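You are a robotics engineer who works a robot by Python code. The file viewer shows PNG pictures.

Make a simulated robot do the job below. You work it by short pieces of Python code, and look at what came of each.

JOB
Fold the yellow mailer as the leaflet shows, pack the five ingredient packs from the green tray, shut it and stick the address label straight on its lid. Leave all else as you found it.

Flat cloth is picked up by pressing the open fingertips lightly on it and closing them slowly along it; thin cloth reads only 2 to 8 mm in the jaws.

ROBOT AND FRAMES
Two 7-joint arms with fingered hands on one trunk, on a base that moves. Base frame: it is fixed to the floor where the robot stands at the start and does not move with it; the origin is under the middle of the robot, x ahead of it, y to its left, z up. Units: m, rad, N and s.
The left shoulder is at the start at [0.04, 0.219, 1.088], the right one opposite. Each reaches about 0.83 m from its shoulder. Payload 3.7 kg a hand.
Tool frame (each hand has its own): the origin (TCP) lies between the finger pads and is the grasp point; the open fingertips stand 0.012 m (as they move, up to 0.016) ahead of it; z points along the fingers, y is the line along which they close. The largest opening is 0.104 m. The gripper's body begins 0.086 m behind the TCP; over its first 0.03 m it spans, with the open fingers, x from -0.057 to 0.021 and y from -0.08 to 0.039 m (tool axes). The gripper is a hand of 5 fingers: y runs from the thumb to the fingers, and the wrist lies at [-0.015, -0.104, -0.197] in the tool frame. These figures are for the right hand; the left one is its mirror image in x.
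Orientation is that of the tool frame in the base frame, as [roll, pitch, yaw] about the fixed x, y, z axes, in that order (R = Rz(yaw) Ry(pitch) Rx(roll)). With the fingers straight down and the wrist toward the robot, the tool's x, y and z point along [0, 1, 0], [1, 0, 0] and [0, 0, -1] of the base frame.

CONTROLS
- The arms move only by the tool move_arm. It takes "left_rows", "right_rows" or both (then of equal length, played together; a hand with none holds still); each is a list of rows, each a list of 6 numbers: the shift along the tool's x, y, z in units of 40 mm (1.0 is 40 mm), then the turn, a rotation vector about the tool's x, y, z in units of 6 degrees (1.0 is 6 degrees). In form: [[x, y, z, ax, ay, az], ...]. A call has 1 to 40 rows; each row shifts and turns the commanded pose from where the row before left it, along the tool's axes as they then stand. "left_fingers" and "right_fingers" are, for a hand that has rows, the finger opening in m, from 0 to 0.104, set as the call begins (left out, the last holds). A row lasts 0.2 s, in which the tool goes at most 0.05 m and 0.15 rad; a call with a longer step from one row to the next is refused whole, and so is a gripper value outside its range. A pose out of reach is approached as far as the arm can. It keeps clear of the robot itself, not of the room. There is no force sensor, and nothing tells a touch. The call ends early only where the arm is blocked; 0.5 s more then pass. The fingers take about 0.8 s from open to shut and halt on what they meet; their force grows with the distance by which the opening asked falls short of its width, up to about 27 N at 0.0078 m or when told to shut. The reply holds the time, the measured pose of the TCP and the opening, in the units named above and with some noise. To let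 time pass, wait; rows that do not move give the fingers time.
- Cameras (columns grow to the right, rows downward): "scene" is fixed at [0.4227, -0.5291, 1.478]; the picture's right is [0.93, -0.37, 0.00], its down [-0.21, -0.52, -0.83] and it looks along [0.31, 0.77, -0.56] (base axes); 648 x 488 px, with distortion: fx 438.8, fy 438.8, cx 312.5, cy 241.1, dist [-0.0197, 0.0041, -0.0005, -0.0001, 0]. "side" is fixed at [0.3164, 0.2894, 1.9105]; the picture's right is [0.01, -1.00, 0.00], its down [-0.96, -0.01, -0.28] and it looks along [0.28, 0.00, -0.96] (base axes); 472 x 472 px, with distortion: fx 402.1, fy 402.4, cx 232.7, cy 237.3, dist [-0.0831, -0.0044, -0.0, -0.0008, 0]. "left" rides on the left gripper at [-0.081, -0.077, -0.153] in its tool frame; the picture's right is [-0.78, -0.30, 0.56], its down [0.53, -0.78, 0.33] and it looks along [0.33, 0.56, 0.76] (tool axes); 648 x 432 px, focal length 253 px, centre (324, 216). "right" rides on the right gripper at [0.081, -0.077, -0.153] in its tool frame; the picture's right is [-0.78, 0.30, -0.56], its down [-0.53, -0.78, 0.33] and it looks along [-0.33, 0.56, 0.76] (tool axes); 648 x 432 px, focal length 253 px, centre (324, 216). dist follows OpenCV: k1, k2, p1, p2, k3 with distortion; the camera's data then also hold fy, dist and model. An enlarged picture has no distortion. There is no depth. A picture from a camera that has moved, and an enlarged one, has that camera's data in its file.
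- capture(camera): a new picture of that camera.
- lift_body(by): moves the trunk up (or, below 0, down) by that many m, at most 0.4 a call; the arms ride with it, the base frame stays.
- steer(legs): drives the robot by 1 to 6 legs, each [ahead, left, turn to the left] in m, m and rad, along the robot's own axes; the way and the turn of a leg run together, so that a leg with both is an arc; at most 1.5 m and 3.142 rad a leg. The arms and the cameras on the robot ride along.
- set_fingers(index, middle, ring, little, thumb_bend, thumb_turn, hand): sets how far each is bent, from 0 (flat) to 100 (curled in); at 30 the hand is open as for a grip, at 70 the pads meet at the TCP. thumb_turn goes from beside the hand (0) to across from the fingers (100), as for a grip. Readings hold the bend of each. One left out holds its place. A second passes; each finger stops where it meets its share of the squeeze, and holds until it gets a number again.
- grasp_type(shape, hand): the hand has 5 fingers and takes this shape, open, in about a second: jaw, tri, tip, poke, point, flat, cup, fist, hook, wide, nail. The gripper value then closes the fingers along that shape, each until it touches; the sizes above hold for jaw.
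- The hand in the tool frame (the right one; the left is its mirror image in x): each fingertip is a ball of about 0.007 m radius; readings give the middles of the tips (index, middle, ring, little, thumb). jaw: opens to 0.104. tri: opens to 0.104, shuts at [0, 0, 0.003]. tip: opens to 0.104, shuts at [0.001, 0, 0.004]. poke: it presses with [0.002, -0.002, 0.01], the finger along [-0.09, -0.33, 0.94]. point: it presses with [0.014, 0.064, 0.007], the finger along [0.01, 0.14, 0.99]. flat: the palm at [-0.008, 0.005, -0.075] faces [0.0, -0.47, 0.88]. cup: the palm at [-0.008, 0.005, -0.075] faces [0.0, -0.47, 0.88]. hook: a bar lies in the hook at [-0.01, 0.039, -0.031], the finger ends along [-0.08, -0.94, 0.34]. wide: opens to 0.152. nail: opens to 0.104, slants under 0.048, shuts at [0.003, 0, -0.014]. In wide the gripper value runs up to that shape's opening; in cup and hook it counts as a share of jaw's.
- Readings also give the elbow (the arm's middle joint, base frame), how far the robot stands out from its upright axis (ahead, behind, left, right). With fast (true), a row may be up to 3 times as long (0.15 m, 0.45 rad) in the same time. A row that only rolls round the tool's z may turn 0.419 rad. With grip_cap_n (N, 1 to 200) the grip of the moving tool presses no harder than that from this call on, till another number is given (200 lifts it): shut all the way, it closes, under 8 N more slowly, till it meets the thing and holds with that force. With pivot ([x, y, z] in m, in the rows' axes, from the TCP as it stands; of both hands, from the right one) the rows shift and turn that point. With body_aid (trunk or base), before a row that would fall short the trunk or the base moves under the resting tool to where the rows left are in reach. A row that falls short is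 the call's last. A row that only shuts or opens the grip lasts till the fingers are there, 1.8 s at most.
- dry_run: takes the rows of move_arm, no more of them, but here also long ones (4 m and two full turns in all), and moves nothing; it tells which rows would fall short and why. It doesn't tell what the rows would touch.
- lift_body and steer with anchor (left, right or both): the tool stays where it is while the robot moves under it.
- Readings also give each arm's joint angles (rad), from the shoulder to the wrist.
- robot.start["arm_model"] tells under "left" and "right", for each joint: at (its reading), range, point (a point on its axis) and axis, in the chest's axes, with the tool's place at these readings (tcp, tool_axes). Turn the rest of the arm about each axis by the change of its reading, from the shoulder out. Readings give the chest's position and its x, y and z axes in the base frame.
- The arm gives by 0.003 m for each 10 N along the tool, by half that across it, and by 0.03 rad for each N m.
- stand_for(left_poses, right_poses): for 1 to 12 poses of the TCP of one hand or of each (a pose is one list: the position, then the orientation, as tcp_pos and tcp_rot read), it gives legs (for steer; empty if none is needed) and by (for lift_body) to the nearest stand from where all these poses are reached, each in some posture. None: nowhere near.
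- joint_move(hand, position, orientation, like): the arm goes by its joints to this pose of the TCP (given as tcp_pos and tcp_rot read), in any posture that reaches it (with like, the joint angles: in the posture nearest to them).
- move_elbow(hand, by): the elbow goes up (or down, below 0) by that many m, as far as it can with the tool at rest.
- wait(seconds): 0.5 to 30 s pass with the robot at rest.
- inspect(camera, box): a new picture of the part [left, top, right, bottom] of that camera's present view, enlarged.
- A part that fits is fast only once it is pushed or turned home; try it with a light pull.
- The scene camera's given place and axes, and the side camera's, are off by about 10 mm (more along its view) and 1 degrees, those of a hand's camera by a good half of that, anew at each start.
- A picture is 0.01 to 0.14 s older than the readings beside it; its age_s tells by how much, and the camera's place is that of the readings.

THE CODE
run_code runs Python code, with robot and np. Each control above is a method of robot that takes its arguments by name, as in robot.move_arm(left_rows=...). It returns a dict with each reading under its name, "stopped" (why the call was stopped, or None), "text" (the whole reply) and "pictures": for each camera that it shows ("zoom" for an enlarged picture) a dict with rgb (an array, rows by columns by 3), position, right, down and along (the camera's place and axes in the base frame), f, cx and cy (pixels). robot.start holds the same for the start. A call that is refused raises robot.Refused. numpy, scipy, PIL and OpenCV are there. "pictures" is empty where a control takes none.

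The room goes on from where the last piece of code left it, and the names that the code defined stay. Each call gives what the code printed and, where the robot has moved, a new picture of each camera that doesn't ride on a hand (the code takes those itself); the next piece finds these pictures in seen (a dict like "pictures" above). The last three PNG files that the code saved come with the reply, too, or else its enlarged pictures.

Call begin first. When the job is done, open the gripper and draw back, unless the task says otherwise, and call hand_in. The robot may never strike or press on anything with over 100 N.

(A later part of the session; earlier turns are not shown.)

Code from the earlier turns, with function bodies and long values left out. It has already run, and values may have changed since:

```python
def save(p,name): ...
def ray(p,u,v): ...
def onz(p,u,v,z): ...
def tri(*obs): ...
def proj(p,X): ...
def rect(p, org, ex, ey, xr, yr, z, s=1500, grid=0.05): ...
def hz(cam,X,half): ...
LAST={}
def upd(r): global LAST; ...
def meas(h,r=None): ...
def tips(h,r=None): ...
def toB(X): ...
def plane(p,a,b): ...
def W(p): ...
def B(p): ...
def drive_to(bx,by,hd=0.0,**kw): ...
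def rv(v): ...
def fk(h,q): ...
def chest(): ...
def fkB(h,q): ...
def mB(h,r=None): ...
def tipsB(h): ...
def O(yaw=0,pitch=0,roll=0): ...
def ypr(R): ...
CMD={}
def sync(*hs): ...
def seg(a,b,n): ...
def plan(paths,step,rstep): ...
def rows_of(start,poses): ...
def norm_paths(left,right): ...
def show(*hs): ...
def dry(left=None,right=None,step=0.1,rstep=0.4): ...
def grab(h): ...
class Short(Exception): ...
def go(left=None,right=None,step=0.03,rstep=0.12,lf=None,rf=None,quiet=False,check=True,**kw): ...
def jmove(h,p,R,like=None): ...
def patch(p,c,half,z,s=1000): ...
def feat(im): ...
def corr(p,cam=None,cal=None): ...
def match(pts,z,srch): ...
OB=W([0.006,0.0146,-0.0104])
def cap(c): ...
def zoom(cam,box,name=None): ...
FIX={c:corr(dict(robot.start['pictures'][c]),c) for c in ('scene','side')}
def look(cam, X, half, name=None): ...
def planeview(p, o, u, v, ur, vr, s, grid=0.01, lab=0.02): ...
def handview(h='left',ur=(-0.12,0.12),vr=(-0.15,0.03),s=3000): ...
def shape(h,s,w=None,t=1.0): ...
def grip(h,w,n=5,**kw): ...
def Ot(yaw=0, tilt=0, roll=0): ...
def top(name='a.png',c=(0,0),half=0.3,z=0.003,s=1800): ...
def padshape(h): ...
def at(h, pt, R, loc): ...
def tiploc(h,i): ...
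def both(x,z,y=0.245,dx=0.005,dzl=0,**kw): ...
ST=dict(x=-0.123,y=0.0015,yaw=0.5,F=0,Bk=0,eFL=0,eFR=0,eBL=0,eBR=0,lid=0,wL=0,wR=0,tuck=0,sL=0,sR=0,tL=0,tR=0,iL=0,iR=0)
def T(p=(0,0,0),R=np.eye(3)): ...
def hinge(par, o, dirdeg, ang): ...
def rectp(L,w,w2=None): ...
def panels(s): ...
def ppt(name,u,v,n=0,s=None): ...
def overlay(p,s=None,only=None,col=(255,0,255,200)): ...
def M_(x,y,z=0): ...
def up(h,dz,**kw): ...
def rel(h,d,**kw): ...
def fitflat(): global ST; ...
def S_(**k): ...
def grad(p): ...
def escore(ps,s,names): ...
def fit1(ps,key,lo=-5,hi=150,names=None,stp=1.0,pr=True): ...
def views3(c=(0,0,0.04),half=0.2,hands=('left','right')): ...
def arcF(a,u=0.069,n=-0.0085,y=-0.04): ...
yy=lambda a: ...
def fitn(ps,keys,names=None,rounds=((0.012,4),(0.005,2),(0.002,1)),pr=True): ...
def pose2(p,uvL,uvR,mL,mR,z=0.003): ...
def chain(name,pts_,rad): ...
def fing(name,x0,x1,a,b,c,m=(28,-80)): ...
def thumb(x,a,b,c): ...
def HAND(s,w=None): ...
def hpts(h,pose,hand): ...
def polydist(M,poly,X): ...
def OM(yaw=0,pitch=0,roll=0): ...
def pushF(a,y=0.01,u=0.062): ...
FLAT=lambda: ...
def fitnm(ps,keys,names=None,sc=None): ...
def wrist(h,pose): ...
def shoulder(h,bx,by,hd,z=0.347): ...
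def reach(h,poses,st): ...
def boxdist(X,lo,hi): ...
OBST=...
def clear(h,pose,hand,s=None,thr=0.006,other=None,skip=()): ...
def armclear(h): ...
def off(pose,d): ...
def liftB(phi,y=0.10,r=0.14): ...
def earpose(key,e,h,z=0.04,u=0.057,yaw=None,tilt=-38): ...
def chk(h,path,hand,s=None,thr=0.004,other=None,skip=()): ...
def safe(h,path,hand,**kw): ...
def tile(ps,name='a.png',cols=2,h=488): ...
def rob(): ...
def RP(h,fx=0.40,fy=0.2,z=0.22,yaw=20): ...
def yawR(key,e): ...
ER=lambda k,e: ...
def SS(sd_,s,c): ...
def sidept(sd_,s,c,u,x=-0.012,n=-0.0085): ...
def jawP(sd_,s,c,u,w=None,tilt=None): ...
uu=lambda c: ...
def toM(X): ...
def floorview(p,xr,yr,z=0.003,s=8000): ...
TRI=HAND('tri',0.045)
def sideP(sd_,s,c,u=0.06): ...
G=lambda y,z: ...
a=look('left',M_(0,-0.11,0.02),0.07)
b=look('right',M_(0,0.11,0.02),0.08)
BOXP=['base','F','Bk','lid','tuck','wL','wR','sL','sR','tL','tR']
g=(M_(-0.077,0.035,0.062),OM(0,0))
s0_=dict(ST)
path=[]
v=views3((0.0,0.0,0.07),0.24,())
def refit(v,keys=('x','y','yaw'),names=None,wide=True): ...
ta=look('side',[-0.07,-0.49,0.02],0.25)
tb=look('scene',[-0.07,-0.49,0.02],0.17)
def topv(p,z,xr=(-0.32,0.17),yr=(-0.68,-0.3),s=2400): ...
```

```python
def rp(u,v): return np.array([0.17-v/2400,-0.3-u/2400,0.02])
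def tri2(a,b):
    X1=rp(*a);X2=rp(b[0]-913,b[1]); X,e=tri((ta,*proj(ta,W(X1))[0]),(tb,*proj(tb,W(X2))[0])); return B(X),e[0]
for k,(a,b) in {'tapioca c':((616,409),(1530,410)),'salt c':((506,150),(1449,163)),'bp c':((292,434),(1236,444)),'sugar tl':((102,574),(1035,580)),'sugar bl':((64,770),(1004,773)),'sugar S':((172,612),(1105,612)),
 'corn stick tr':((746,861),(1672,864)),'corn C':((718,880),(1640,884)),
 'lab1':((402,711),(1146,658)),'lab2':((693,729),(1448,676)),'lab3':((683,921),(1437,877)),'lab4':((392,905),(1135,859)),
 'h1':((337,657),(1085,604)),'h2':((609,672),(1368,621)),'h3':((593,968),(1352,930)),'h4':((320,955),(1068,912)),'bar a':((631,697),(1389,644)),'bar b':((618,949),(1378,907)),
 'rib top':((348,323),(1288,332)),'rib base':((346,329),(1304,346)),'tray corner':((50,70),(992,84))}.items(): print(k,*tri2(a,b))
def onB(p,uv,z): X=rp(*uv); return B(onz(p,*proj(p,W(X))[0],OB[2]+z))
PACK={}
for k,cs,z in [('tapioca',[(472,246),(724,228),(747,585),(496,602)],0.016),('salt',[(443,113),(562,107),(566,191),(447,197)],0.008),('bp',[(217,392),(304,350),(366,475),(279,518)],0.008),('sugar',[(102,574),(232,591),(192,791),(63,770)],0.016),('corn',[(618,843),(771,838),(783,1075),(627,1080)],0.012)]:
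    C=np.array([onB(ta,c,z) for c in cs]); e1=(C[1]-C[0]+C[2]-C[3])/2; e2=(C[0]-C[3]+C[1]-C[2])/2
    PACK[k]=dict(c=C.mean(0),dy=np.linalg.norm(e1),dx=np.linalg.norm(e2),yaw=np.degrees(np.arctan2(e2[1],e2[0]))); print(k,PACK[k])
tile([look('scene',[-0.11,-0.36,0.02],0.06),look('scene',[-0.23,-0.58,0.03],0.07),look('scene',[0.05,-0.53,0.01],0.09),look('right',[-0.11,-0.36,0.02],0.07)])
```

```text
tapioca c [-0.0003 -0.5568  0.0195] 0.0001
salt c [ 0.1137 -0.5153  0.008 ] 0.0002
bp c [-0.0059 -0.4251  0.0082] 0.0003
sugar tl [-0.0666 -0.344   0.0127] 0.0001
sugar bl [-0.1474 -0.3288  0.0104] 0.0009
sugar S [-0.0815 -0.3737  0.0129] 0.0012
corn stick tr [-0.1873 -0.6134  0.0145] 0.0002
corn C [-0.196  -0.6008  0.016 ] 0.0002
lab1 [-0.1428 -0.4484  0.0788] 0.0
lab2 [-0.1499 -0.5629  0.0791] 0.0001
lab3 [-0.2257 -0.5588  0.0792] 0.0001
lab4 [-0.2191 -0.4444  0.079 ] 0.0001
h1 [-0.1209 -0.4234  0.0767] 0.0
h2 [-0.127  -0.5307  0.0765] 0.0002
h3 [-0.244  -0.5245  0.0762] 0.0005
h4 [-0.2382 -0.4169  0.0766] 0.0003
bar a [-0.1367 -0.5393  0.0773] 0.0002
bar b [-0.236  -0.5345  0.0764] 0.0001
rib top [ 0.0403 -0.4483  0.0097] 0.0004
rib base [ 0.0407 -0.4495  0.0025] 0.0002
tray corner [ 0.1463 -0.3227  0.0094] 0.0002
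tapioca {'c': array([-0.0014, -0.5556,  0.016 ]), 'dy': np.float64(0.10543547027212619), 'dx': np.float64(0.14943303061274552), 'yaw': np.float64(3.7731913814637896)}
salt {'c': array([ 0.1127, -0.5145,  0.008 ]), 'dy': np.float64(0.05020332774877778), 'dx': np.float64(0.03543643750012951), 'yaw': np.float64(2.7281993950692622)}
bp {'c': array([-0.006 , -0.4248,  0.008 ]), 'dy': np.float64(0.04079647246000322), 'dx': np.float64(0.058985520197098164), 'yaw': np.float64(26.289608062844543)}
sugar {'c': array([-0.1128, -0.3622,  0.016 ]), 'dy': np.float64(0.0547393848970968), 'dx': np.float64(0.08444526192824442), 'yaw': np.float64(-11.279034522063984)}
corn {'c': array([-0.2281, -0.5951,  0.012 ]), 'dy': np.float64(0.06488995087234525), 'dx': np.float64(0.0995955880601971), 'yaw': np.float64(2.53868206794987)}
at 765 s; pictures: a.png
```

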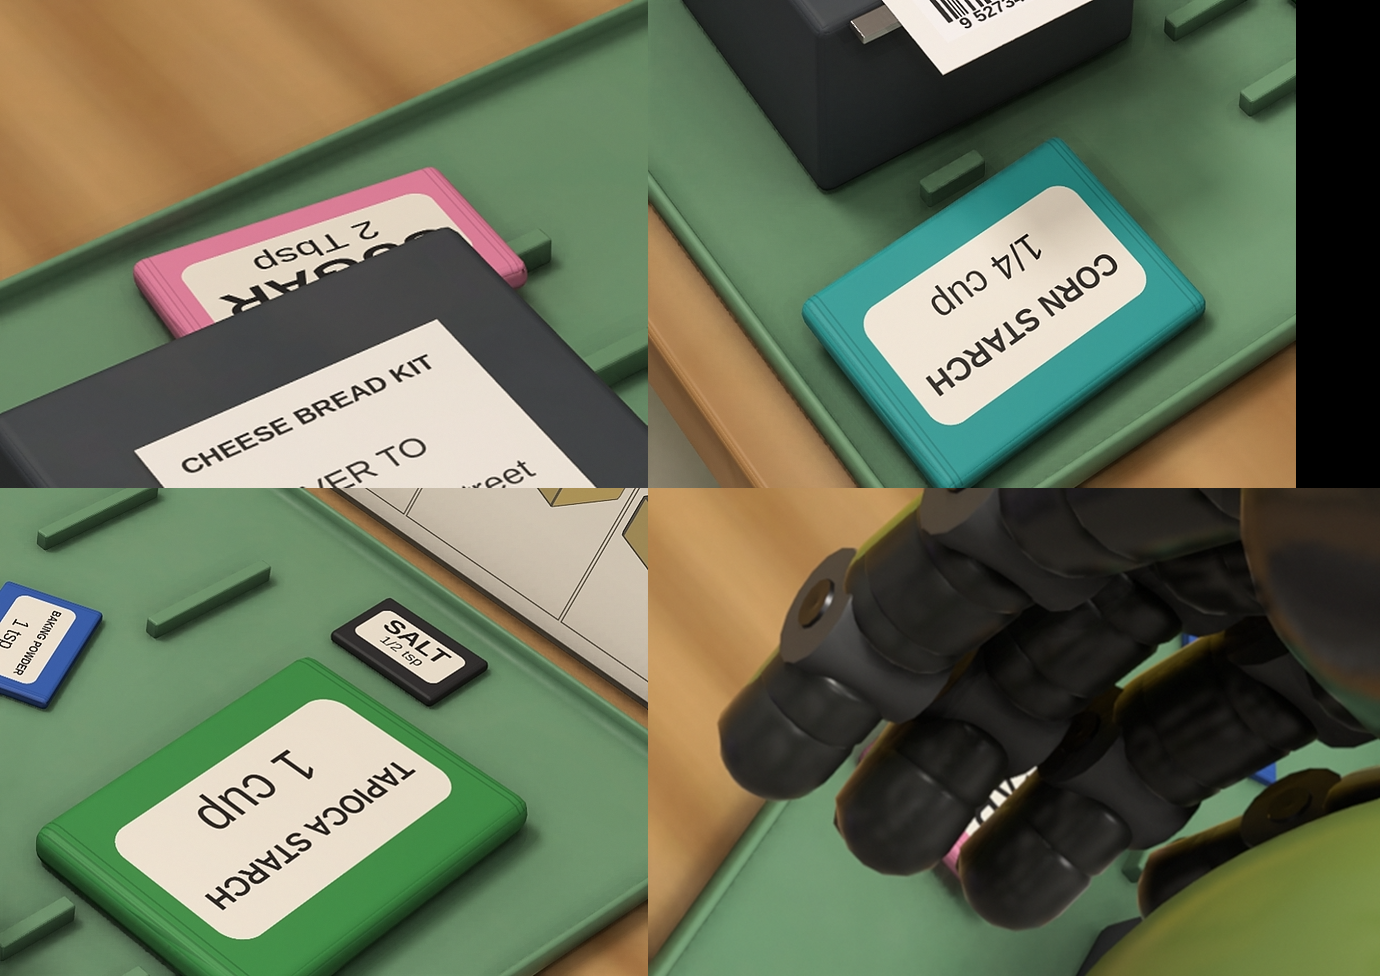

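```python
pr0=corr(dict(robot.start['pictures']['right']),'right')
for uv in [(407,300),(412,370),(425,425)]: print(uv,B(onz(pr0,*uv,0.0)))
for uv in [(470,140),(420,150),(470,330)]: print('side',uv,B(onz(FIX['side'],*uv,0.0)))
OBST['holder']=([-0.245,-0.532,0],[-0.12,-0.416,0.078]); OBST['label']=([-0.227,-0.564,0.077],[-0.142,-0.443,0.081]); OBST['tray']=([-0.295,-0.645,0],[0.147,-0.316,0.003])
OBST['rimR']=([-0.295,-0.646,0],[0.147,-0.636,0.012]);OBST['rimL']=([-0.295,-0.324,0],[0.147,-0.314,0.012]);OBST['rimF']=([-0.295,-0.645,0],[-0.286,-0.316,0.012]);OBST['rimB']=([0.139,-0.645,0],[0.147,-0.316,0.012])
shape('right','wide',None,t=1.5)
WT={}
for w in [0.152,0.135,0.125,0.115,0.104,0.095,0.08]:
    grip('right',w,n=5); WT[w]=np.array(LAST['right_fingertips']); print(w,LAST['right_grip_width'],LAST['right_fingertips'])
lf=[tri((ta,*a),(tb,*b)) for a,b in []]
p1=look('scene',[0.2,-0.55,0.1],0.2);p2=look('side',[0.2,-0.55,0.1],0.27)
tile([p1,p2,cap('right')],cols=3)
```

```text
(407, 300) [-0.189  -1.7409 -0.8196]
(412, 370) [-0.5884 -1.7585 -0.8196]
(425, 425) [-0.851  -1.8464 -0.8196]
side (470, 140) [ 0.3627 -1.6487 -0.8196]
side (420, 150) [ 0.3628 -1.3398 -0.8196]
side (470, 330) [-0.5941 -1.2487 -0.8196]
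0.152 0.1517 [[0.0061, 0.0816, -0.0152], [-0.0111, 0.0834, -0.0132], [-0.0269, 0.0827, -0.017], [-0.0453, 0.0776, -0.0361], [0.0003, -0.0843, -0.0156]]
0.135 0.1334 [[0.0059, 0.0727, -0.0078], [-0.0116, 0.0743, -0.0048], [-0.0269, 0.0754, -0.0096], [-0.0434, 0.0717, -0.0295], [0.0004, -0.0735, -0.0069]]
0.125 0.1233 [[0.0065, 0.0681, -0.0032], [-0.0111, 0.07, -0.0022], [-0.0269, 0.0692, -0.006], [-0.0431, 0.0671, -0.0266], [-0.0004, -0.07, -0.0045]]
0.115 0.1128 [[0.0061, 0.0638, 0.0002], [-0.0118, 0.0653, 0.0012], [-0.027, 0.0654, -0.0024], [-0.043, 0.0626, -0.0232], [-0.0002, -0.066, -0.0011]]
0.104 0.1045 [[0.0057, 0.059, 0.0033], [-0.0113, 0.059, 0.0043], [-0.0267, 0.0606, 0.0002], [-0.0426, 0.057, -0.0194], [0.0005, -0.0585, 0.0024]]
0.095 0.0928 [[0.0064, 0.0559, 0.0044], [-0.0107, 0.0548, 0.0036], [-0.0277, 0.0557, -0.0004], [-0.043, 0.0544, -0.0179], [-0.0004, -0.0553, 0.0036]]
0.08 0.0805 [[0.0054, 0.0468, 0.0043], [-0.0114, 0.0467, 0.0038], [-0.0271, 0.0471, 0.0], [-0.0428, 0.0485, -0.0149], [-0.0001, -0.0485, 0.0033]]
at 778 s; pictures: scene, side, a.png
```

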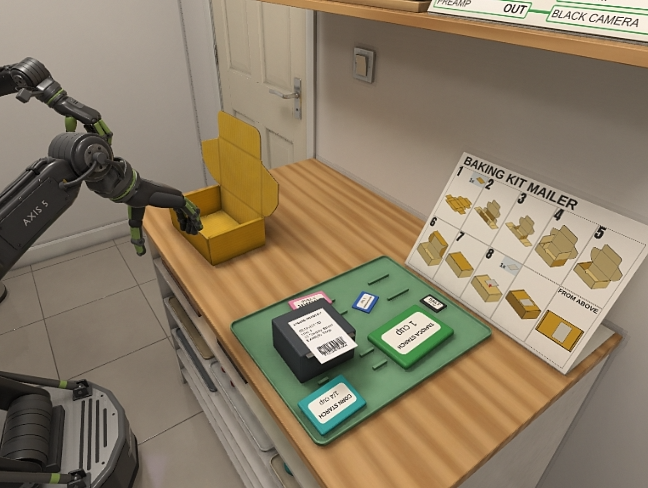

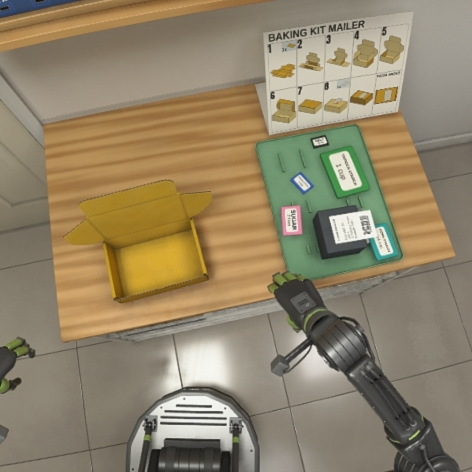

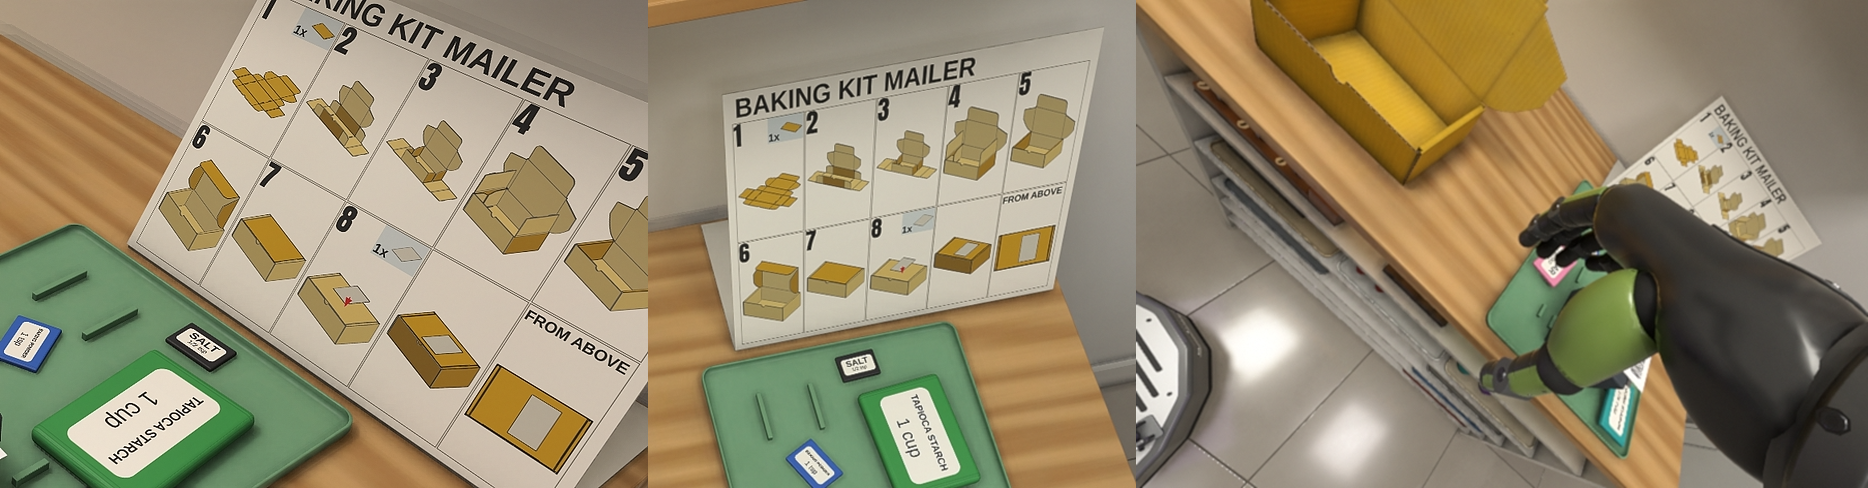

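```python
print(B(tri((FIX['scene'],463,152),(FIX['side'],263,32))[0]),B(tri((FIX['scene'],405,263),(FIX['side'],269,134))[0]))
del OBST['leaflet']
for i in range(10): OBST['leaflet%d'%i]=([0.158+i*0.027*0.36,-0.80,i*0.027],[0.37,-0.372,(i+1)*0.027])
sync(); go(left=RP('left',fy=0.24,z=0.24),right=RP('right',fy=0.2,z=0.24),quiet=True)
drive_to(-0.78,-0.45,np.radians(15)); sync(); armclear('right')
upd(robot.move_elbow(hand='right',by=0.08)); armclear('right')
drive_to(-0.62,-0.45,np.radians(15)); sync(); armclear('right')
grip('right',0.122,n=4)
gT=(np.array([-0.002,-0.556,0.0155]),O(93.8,0))
print(clear('right',gT,HAND('jaw',0.104),thr=0.012))
safe('right',[(gT[0]+[0,0,0.09],gT[1])],HAND('jaw',0.104)); armclear('right')
pc=cap('right'); tile([pc,look('side',gT[0],0.15)])
```

```text
[ 0.321  -0.3724  0.2641] [ 0.1726 -0.3718  0.0047]
robot at [-0.7769 -0.451 ] 14.900264614850991
right elbow [-0.462 -0.881  0.335] wrist [-0.415 -0.61   0.437] {}
right elbow [-0.494 -0.892  0.409] wrist [-0.416 -0.61   0.437] {}
robot at [-0.6207 -0.4439] 15.186743512416404
right elbow [-0.335 -0.891  0.408] wrist [-0.258 -0.609  0.437] {}
idxT/tray:2 midT/tray:2 idxT/table:3 midT/table:3 thT/tray:3 ringT/tray:6 thT/table:6 ringT/table:7
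right p [-0.0022 -0.5563  0.1073] ypr [93.8  0.  -0.1] err mm [-0.2 -0.3  1.8] deg [-0.  -0.1  0. ] w 0.1225 q [ 1.61  0.8  -1.71  1.09  2.25 -1.22 -1.24]
right elbow [-0.24  -0.795  0.33 ] wrist [ 0.02  -0.661  0.305] {}
at 792 s; pictures: scene, side, a.png
```

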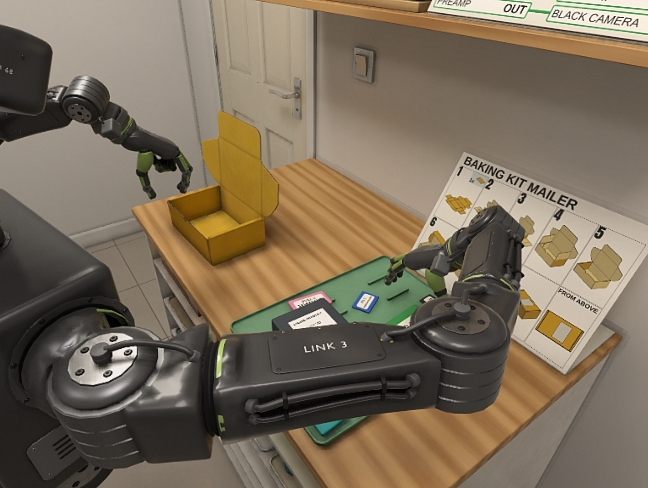

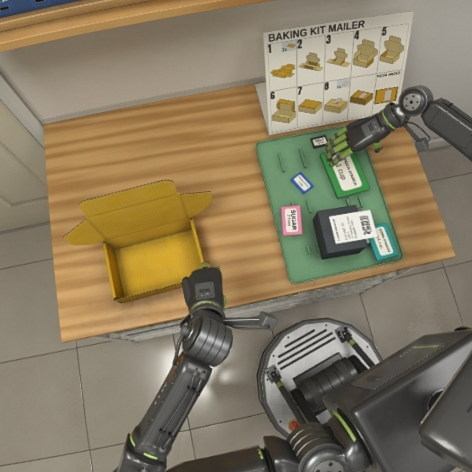

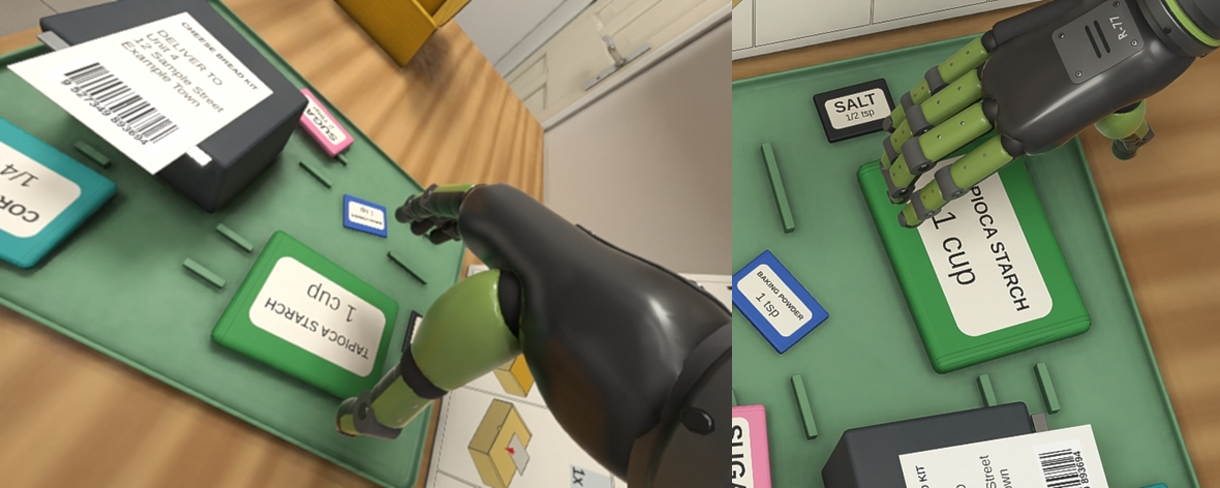

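```python
for i in range(10): OBST['leaflet%d'%i]=([0.166+i*0.027*0.56,-0.80,i*0.027],[0.37,-0.368,(i+1)*0.027])
go(right=(gT[0]+[0,0,0.02],gT[1]),step=0.02,quiet=True)
go(right=(gT[0]+[0,0,-0.002],gT[1]),step=0.006); print(tipsB('right'))
a=cap('right')
grip('right',0.09,n=6,grip_cap_n=15); print(LAST['right_grip_width']); print(tipsB('right'))
go(right=(gT[0]+[0,0,0.03],gT[1]),step=0.006); print(LAST['right_grip_width'])
tile([a,cap('right'),look('side',gT[0],0.12)],cols=3)
```

```text
right p [-0.0023 -0.5561  0.0138] ypr [93.6  0.1  0.1] err mm [-0.3 -0.1  0.3] deg [-0.2  0.  -0.2] w 0.1225 q [ 1.44  0.76 -1.74  1.01  2.28 -1.09 -1.37]
[[-0.0124 -0.4886  0.0164]
 [ 0.0036 -0.4875  0.0142]
 [ 0.0213 -0.487   0.0178]
 [ 0.0372 -0.4884  0.0396]
 [ 0.0013 -0.6245  0.017 ]]
0.0964
[[-0.012  -0.4972  0.0131]
 [ 0.0052 -0.4975  0.0129]
 [ 0.0217 -0.4975  0.0164]
 [ 0.0372 -0.5008  0.0328]
 [ 0.0013 -0.6137  0.0146]]
right p [-0.0021 -0.5556  0.0471] ypr [93.6  0.1  0.1] err mm [-0.1  0.4  1.6] deg [-0.2  0.  -0.2] w 0.0965 q [ 1.5   0.78 -1.72  1.05  2.26 -1.13 -1.31]
0.0965
at 798 s; pictures: scene, side, a.png
```

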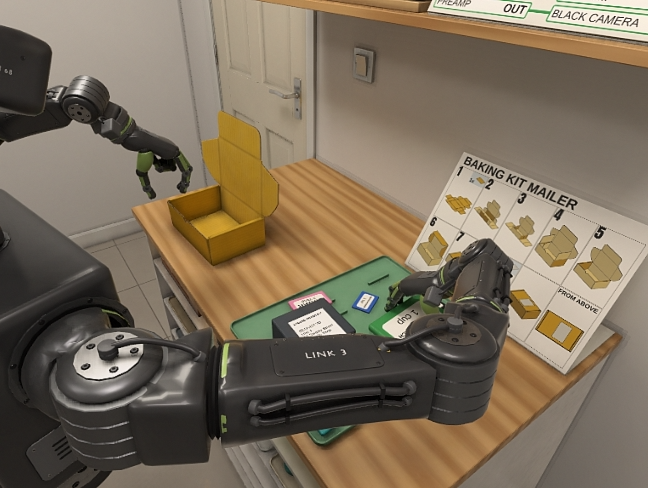

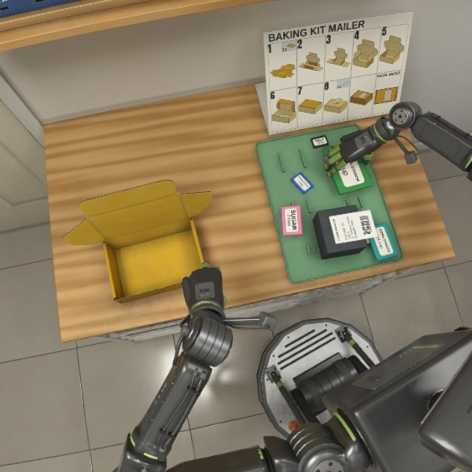

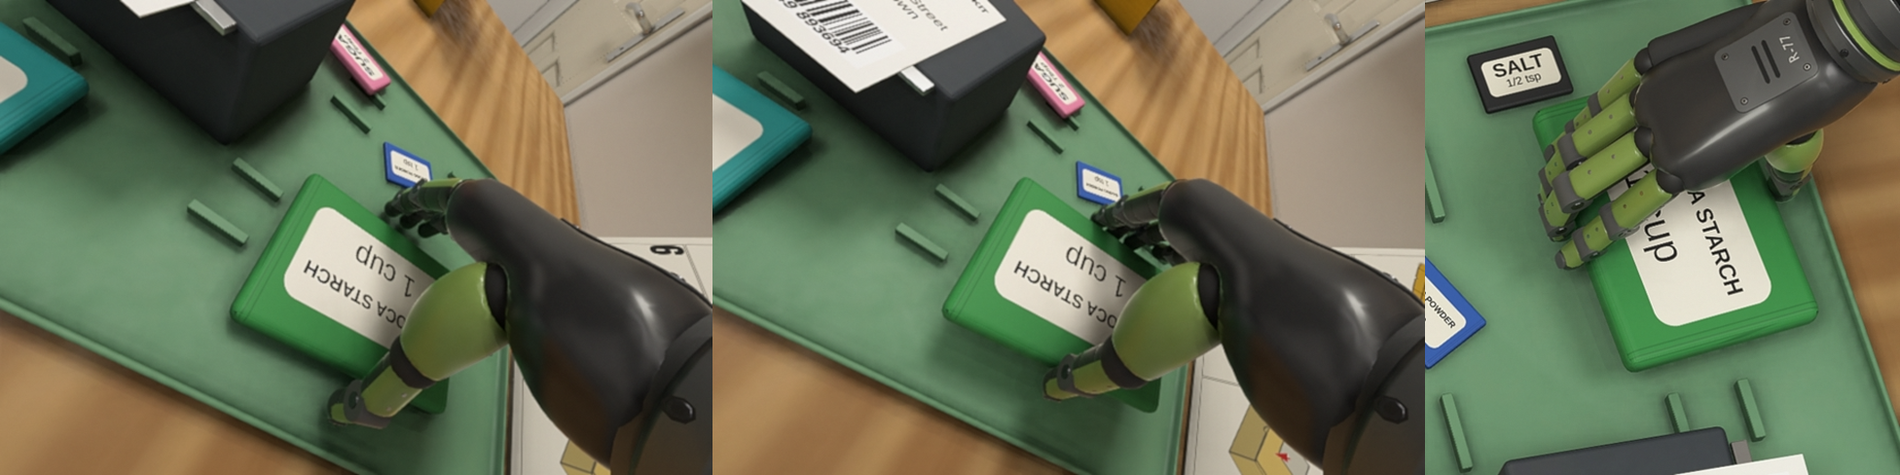

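```python
go(right=[(gT[0]+[0,0,0.17],gT[1]),RP('right',fx=0.40,fy=0.16,z=0.18,yaw=10)],step=0.02,rstep=0.08); armclear('right')
drive_to(-0.65,0.10,0.0); sync(); print(LAST['right_grip_width'])
pT=(M_(-0.0035,0.0,0.0135),OM(0,0))
for z in (0.12,0.06,0.03,0): print(z,clear('right',off(pT,(0,0,z)),HAND('jaw',0.10),thr=0.008))
go(right=off(pT,(0,0,0.115)),step=0.02); armclear('right')
v=views3((0.0,0.0,0.07),0.18,('right',))
tile([overlay(p,only=BOXP) for p in v],cols=3)
```

```text
right p [-0.1933 -0.4939  0.1801] ypr [25.5 -0.2 -0.3] err mm [-0.5 -0.3  0.1] deg [-0.2 -0.3  0.3] w 0.0964 q [ 2.15  0.95 -1.99  2.38  1.21 -1.18  1.34]
right elbow [-0.294 -0.843  0.427] wrist [-0.282 -0.554  0.379] {}
robot at [-0.6482  0.101 ] -0.11122961757657582
0.0972
0.12 
0.06 
0.03 thT/F:8
0 idxT/base:0 midT/base:0 thT/base:1 idxT/table:2 midT/table:2 thT/table:3 ringT/base:4 ringT/table:6 thT/F:7
right p [-0.1538  0.0228  0.1279] ypr [ 3.  -0.3  0.1] err mm [ 2.4 -1.5 -0.6] deg [ 0.1 -0.3  0.1] w 0.0963 q [ 1.92  0.54 -1.98  1.98  1.08 -1.15  1.56]
right elbow [-0.34  -0.268  0.412] wrist [-0.258  0.     0.324] {}
at 810 s; pictures: scene, side, a.png
```

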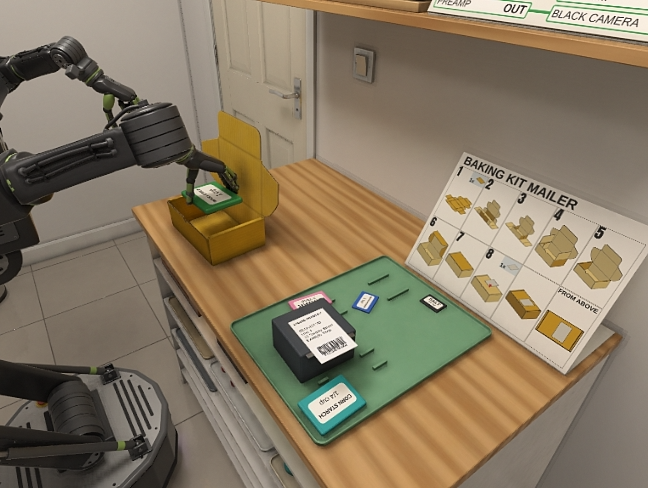

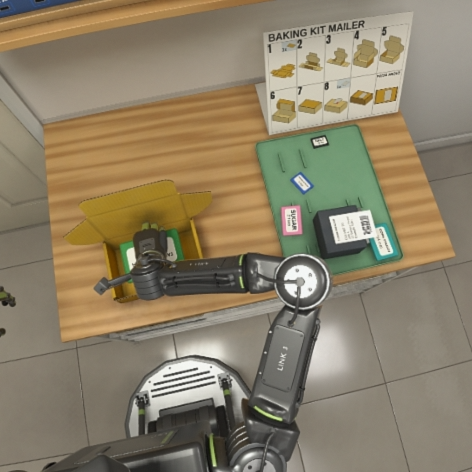

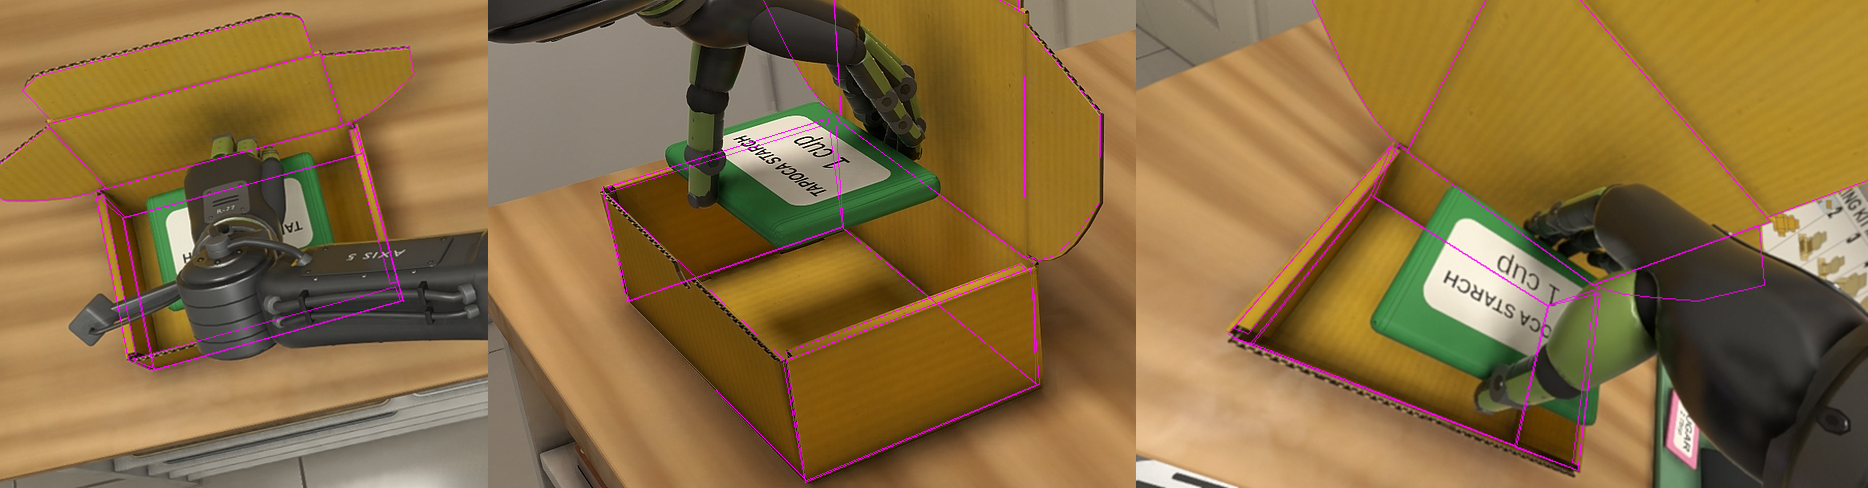

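```python
show()
print(pT)
print(ST)
```

```text
left p [-0.2504  0.3397  0.2385] ypr [-19.8   0.3  -0.3] err mm [0. 0. 0.] deg [ 0.1 -0.   0. ] w 0.0459 q [ 1.92  1.3  -1.5   2.26  1.52 -1.31  0.67]
right p [-0.1538  0.0228  0.1279] ypr [ 3.  -0.3  0.1] err mm [ 2.4 -1.5 -0.6] deg [ 0.1 -0.3  0.1] w 0.0963 q [ 1.92  0.54 -1.98  1.98  1.08 -1.15  1.56]
(array([-0.1563,  0.0243,  0.0135]), array([[-0.0501,  0.9987,  0.    ],
       [ 0.9987,  0.0501,  0.    ],
       [ 0.    ,  0.    , -1.    ]]))
{'x': -0.15276331191161527, 'y': 0.024459697373567582, 'yaw': 2.869694957898859, 'F': 88.88464530141347, 'Bk': 86.83728046537108, 'eFL': 90, 'eFR': 90, 'eBL': 90, 'eBR': 90, 'lid': -0.9247825038057609, 'wL': 12.0, 'wR': -0.6666666666666667, 'tuck': 0, 'sL': 90, 'sR': 90, 'tL': 90, 'tR': 90, 'iL': 90, 'iR': 90}
at 810 s; pictures: none, as the robot has not moved
```

```python
ps=[cap('scene'),cap('side'),cap('right'),cap('left')]
tile(ps,'a.png')
v=views3((0,0,0.06),0.2,('right',))
print(type(v))
```

```text
<class 'list'>
at 810 s; pictures: a.png
```

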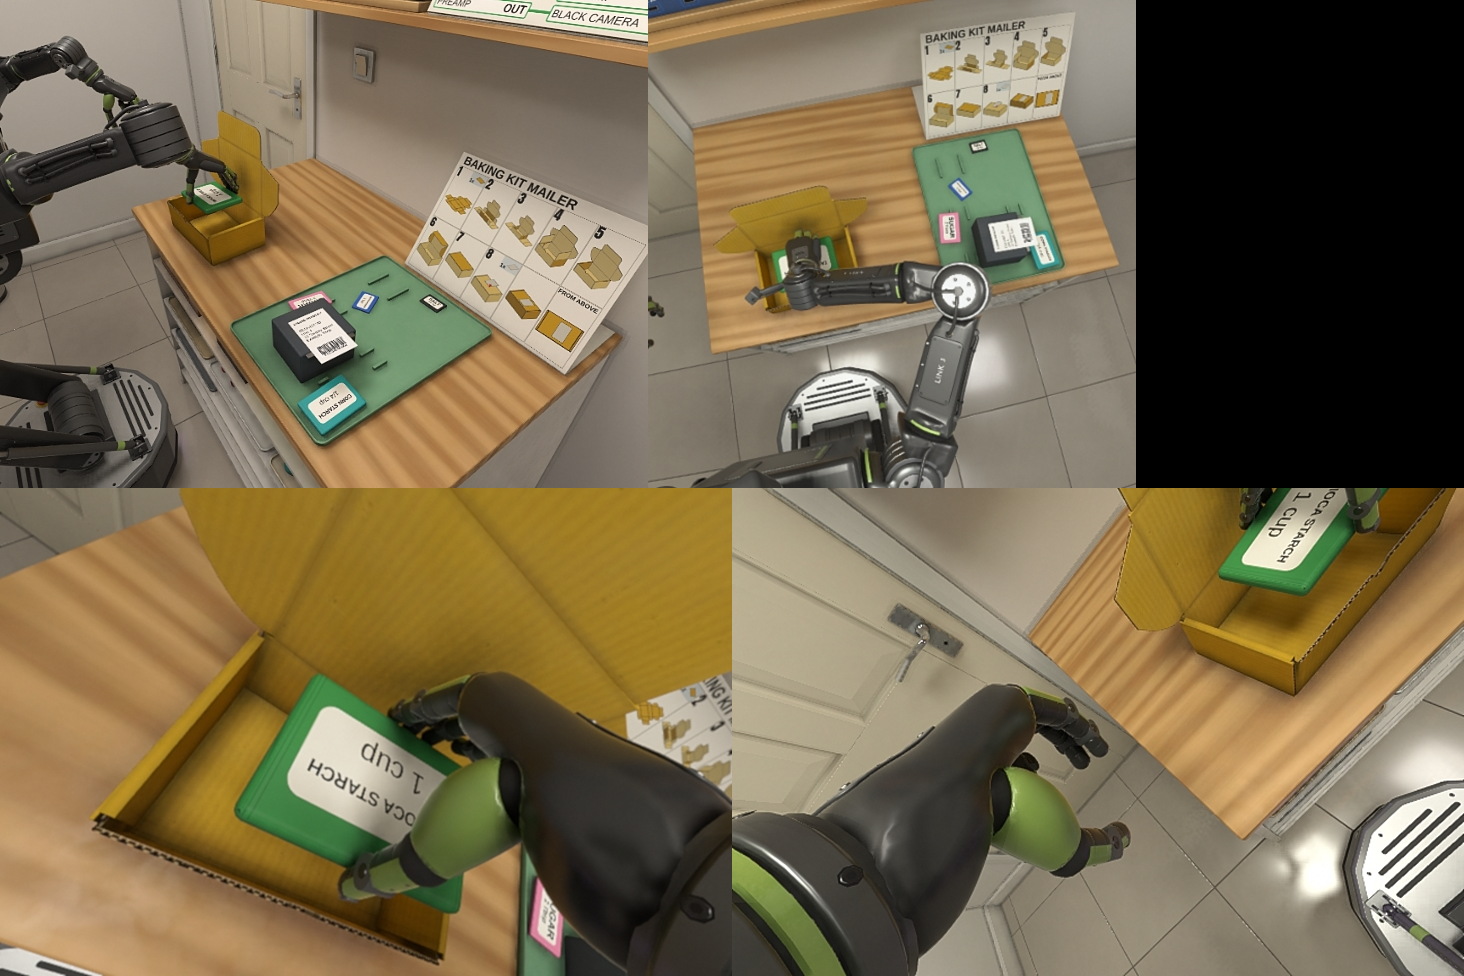

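```python
go(right=off(pT,(0,0,0.04)),step=0.015)
v=views3((0,0,0.04),0.17,('right','left'))
tile([overlay(p,only=BOXP) for p in v],'a.png')
```

```text
right p [-0.1533  0.0233  0.0531] ypr [ 3.  -0.2 -0. ] err mm [ 2.9 -1.  -0.4] deg [ 0.  -0.2  0.1] w 0.0963 q [ 1.76  0.5  -2.05  1.94  0.88 -1.1   1.66]
at 812 s; pictures: scene, side, a.png
```

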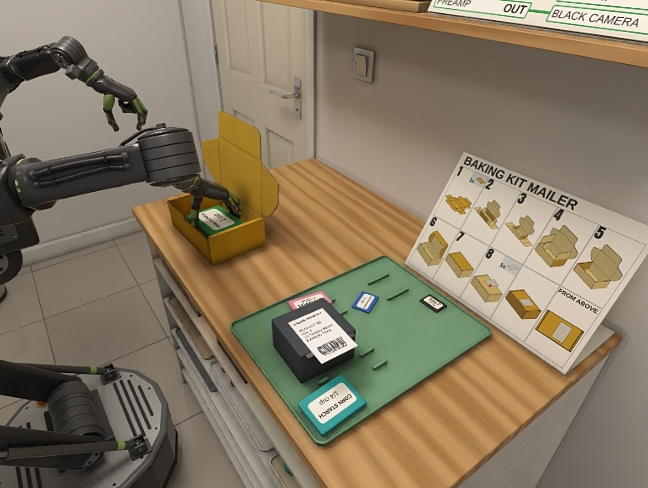

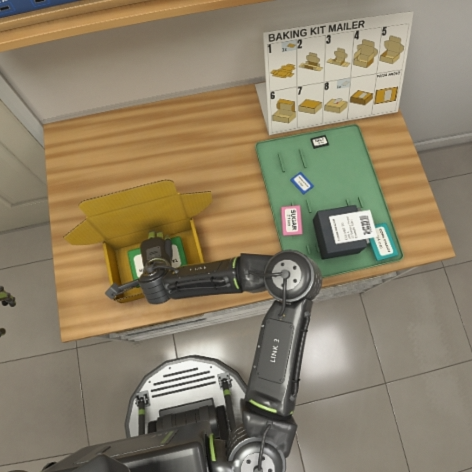

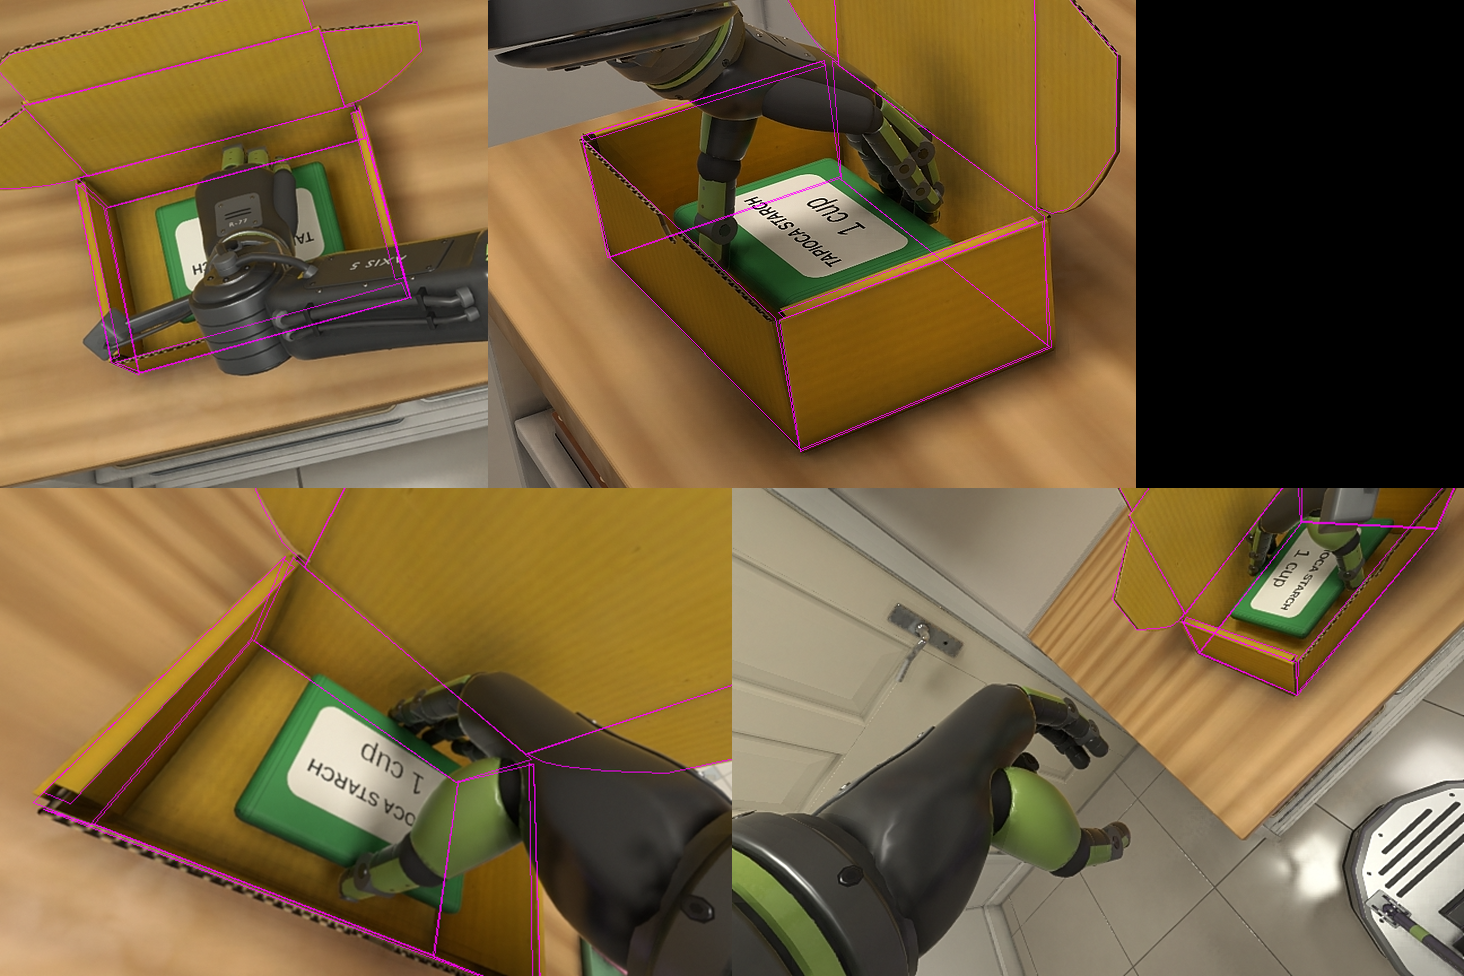

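```python
go(right=off(pT,(0,0,0.001)),step=0.01)
grip('right',0.106)
show()
v=views3((0,0,0.04),0.17,('right','left'))
tile([overlay(p,only=BOXP) for p in v],'a.png')
```

```text
right p [-0.154   0.0229  0.0162] ypr [ 3.  -0.4  0.1] err mm [ 2.2 -1.4  1.7] deg [ 0.1 -0.4  0.1] w 0.0963 q [ 1.68  0.48 -2.09  1.91  0.77 -1.08  1.71]
left p [-0.2516  0.3397  0.2399] ypr [-19.8   0.3  -0.3] err mm [-1.2 -0.   1.4] deg [ 0.1 -0.   0. ] w 0.0459 q [ 1.91  1.3  -1.5   2.27  1.51 -1.3   0.67]
right p [-0.1537  0.0213  0.014 ] ypr [ 3.  -0.3  0. ] err mm [ 2.6 -3.  -0.5] deg [ 0.  -0.3  0.1] w 0.1042 q [ 1.68  0.48 -2.09  1.91  0.77 -1.08  1.72]
at 815 s; pictures: scene, side, a.png
```

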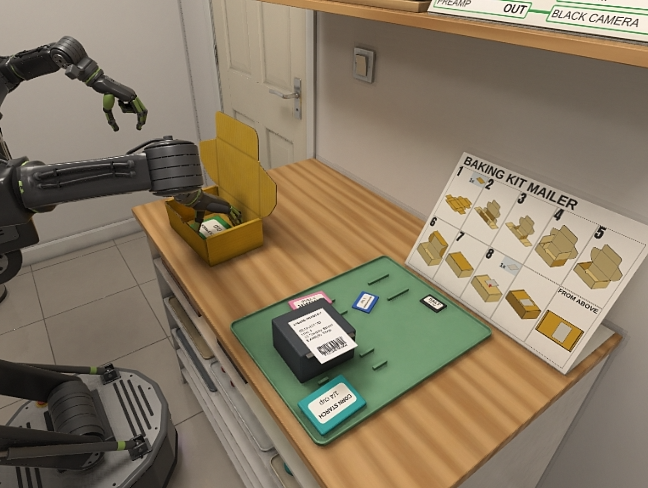

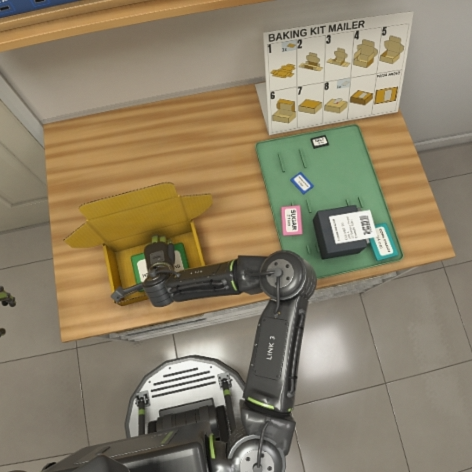

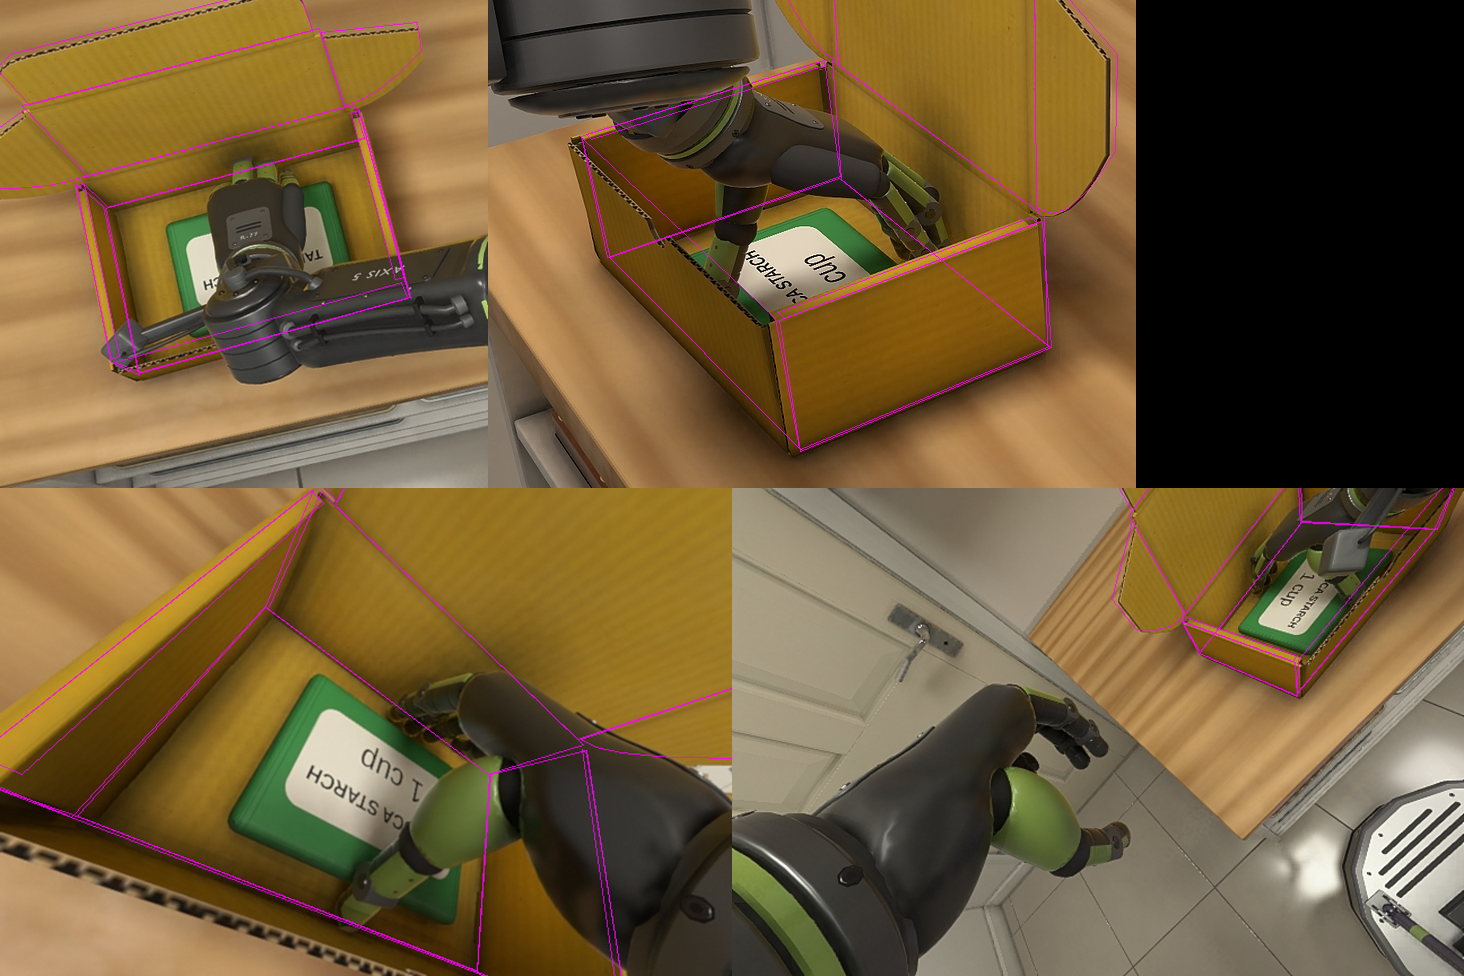

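```python
go(right=off(pT,(0.001,0,0.03)),step=0.008)
v=views3((0,0,0.04),0.17,('right','left'))
tile([overlay(p,only=BOXP) for p in v],'a.png')
```

```text
right p [-0.1553  0.0228  0.0435] ypr [ 3.  -0.2 -0. ] err mm [-0.  -1.6 -0. ] deg [ 0.  -0.2  0.1] w 0.1052 q [ 1.76  0.5  -2.07  1.94  0.85 -1.09  1.68]
at 816 s; pictures: scene, side, a.png
```

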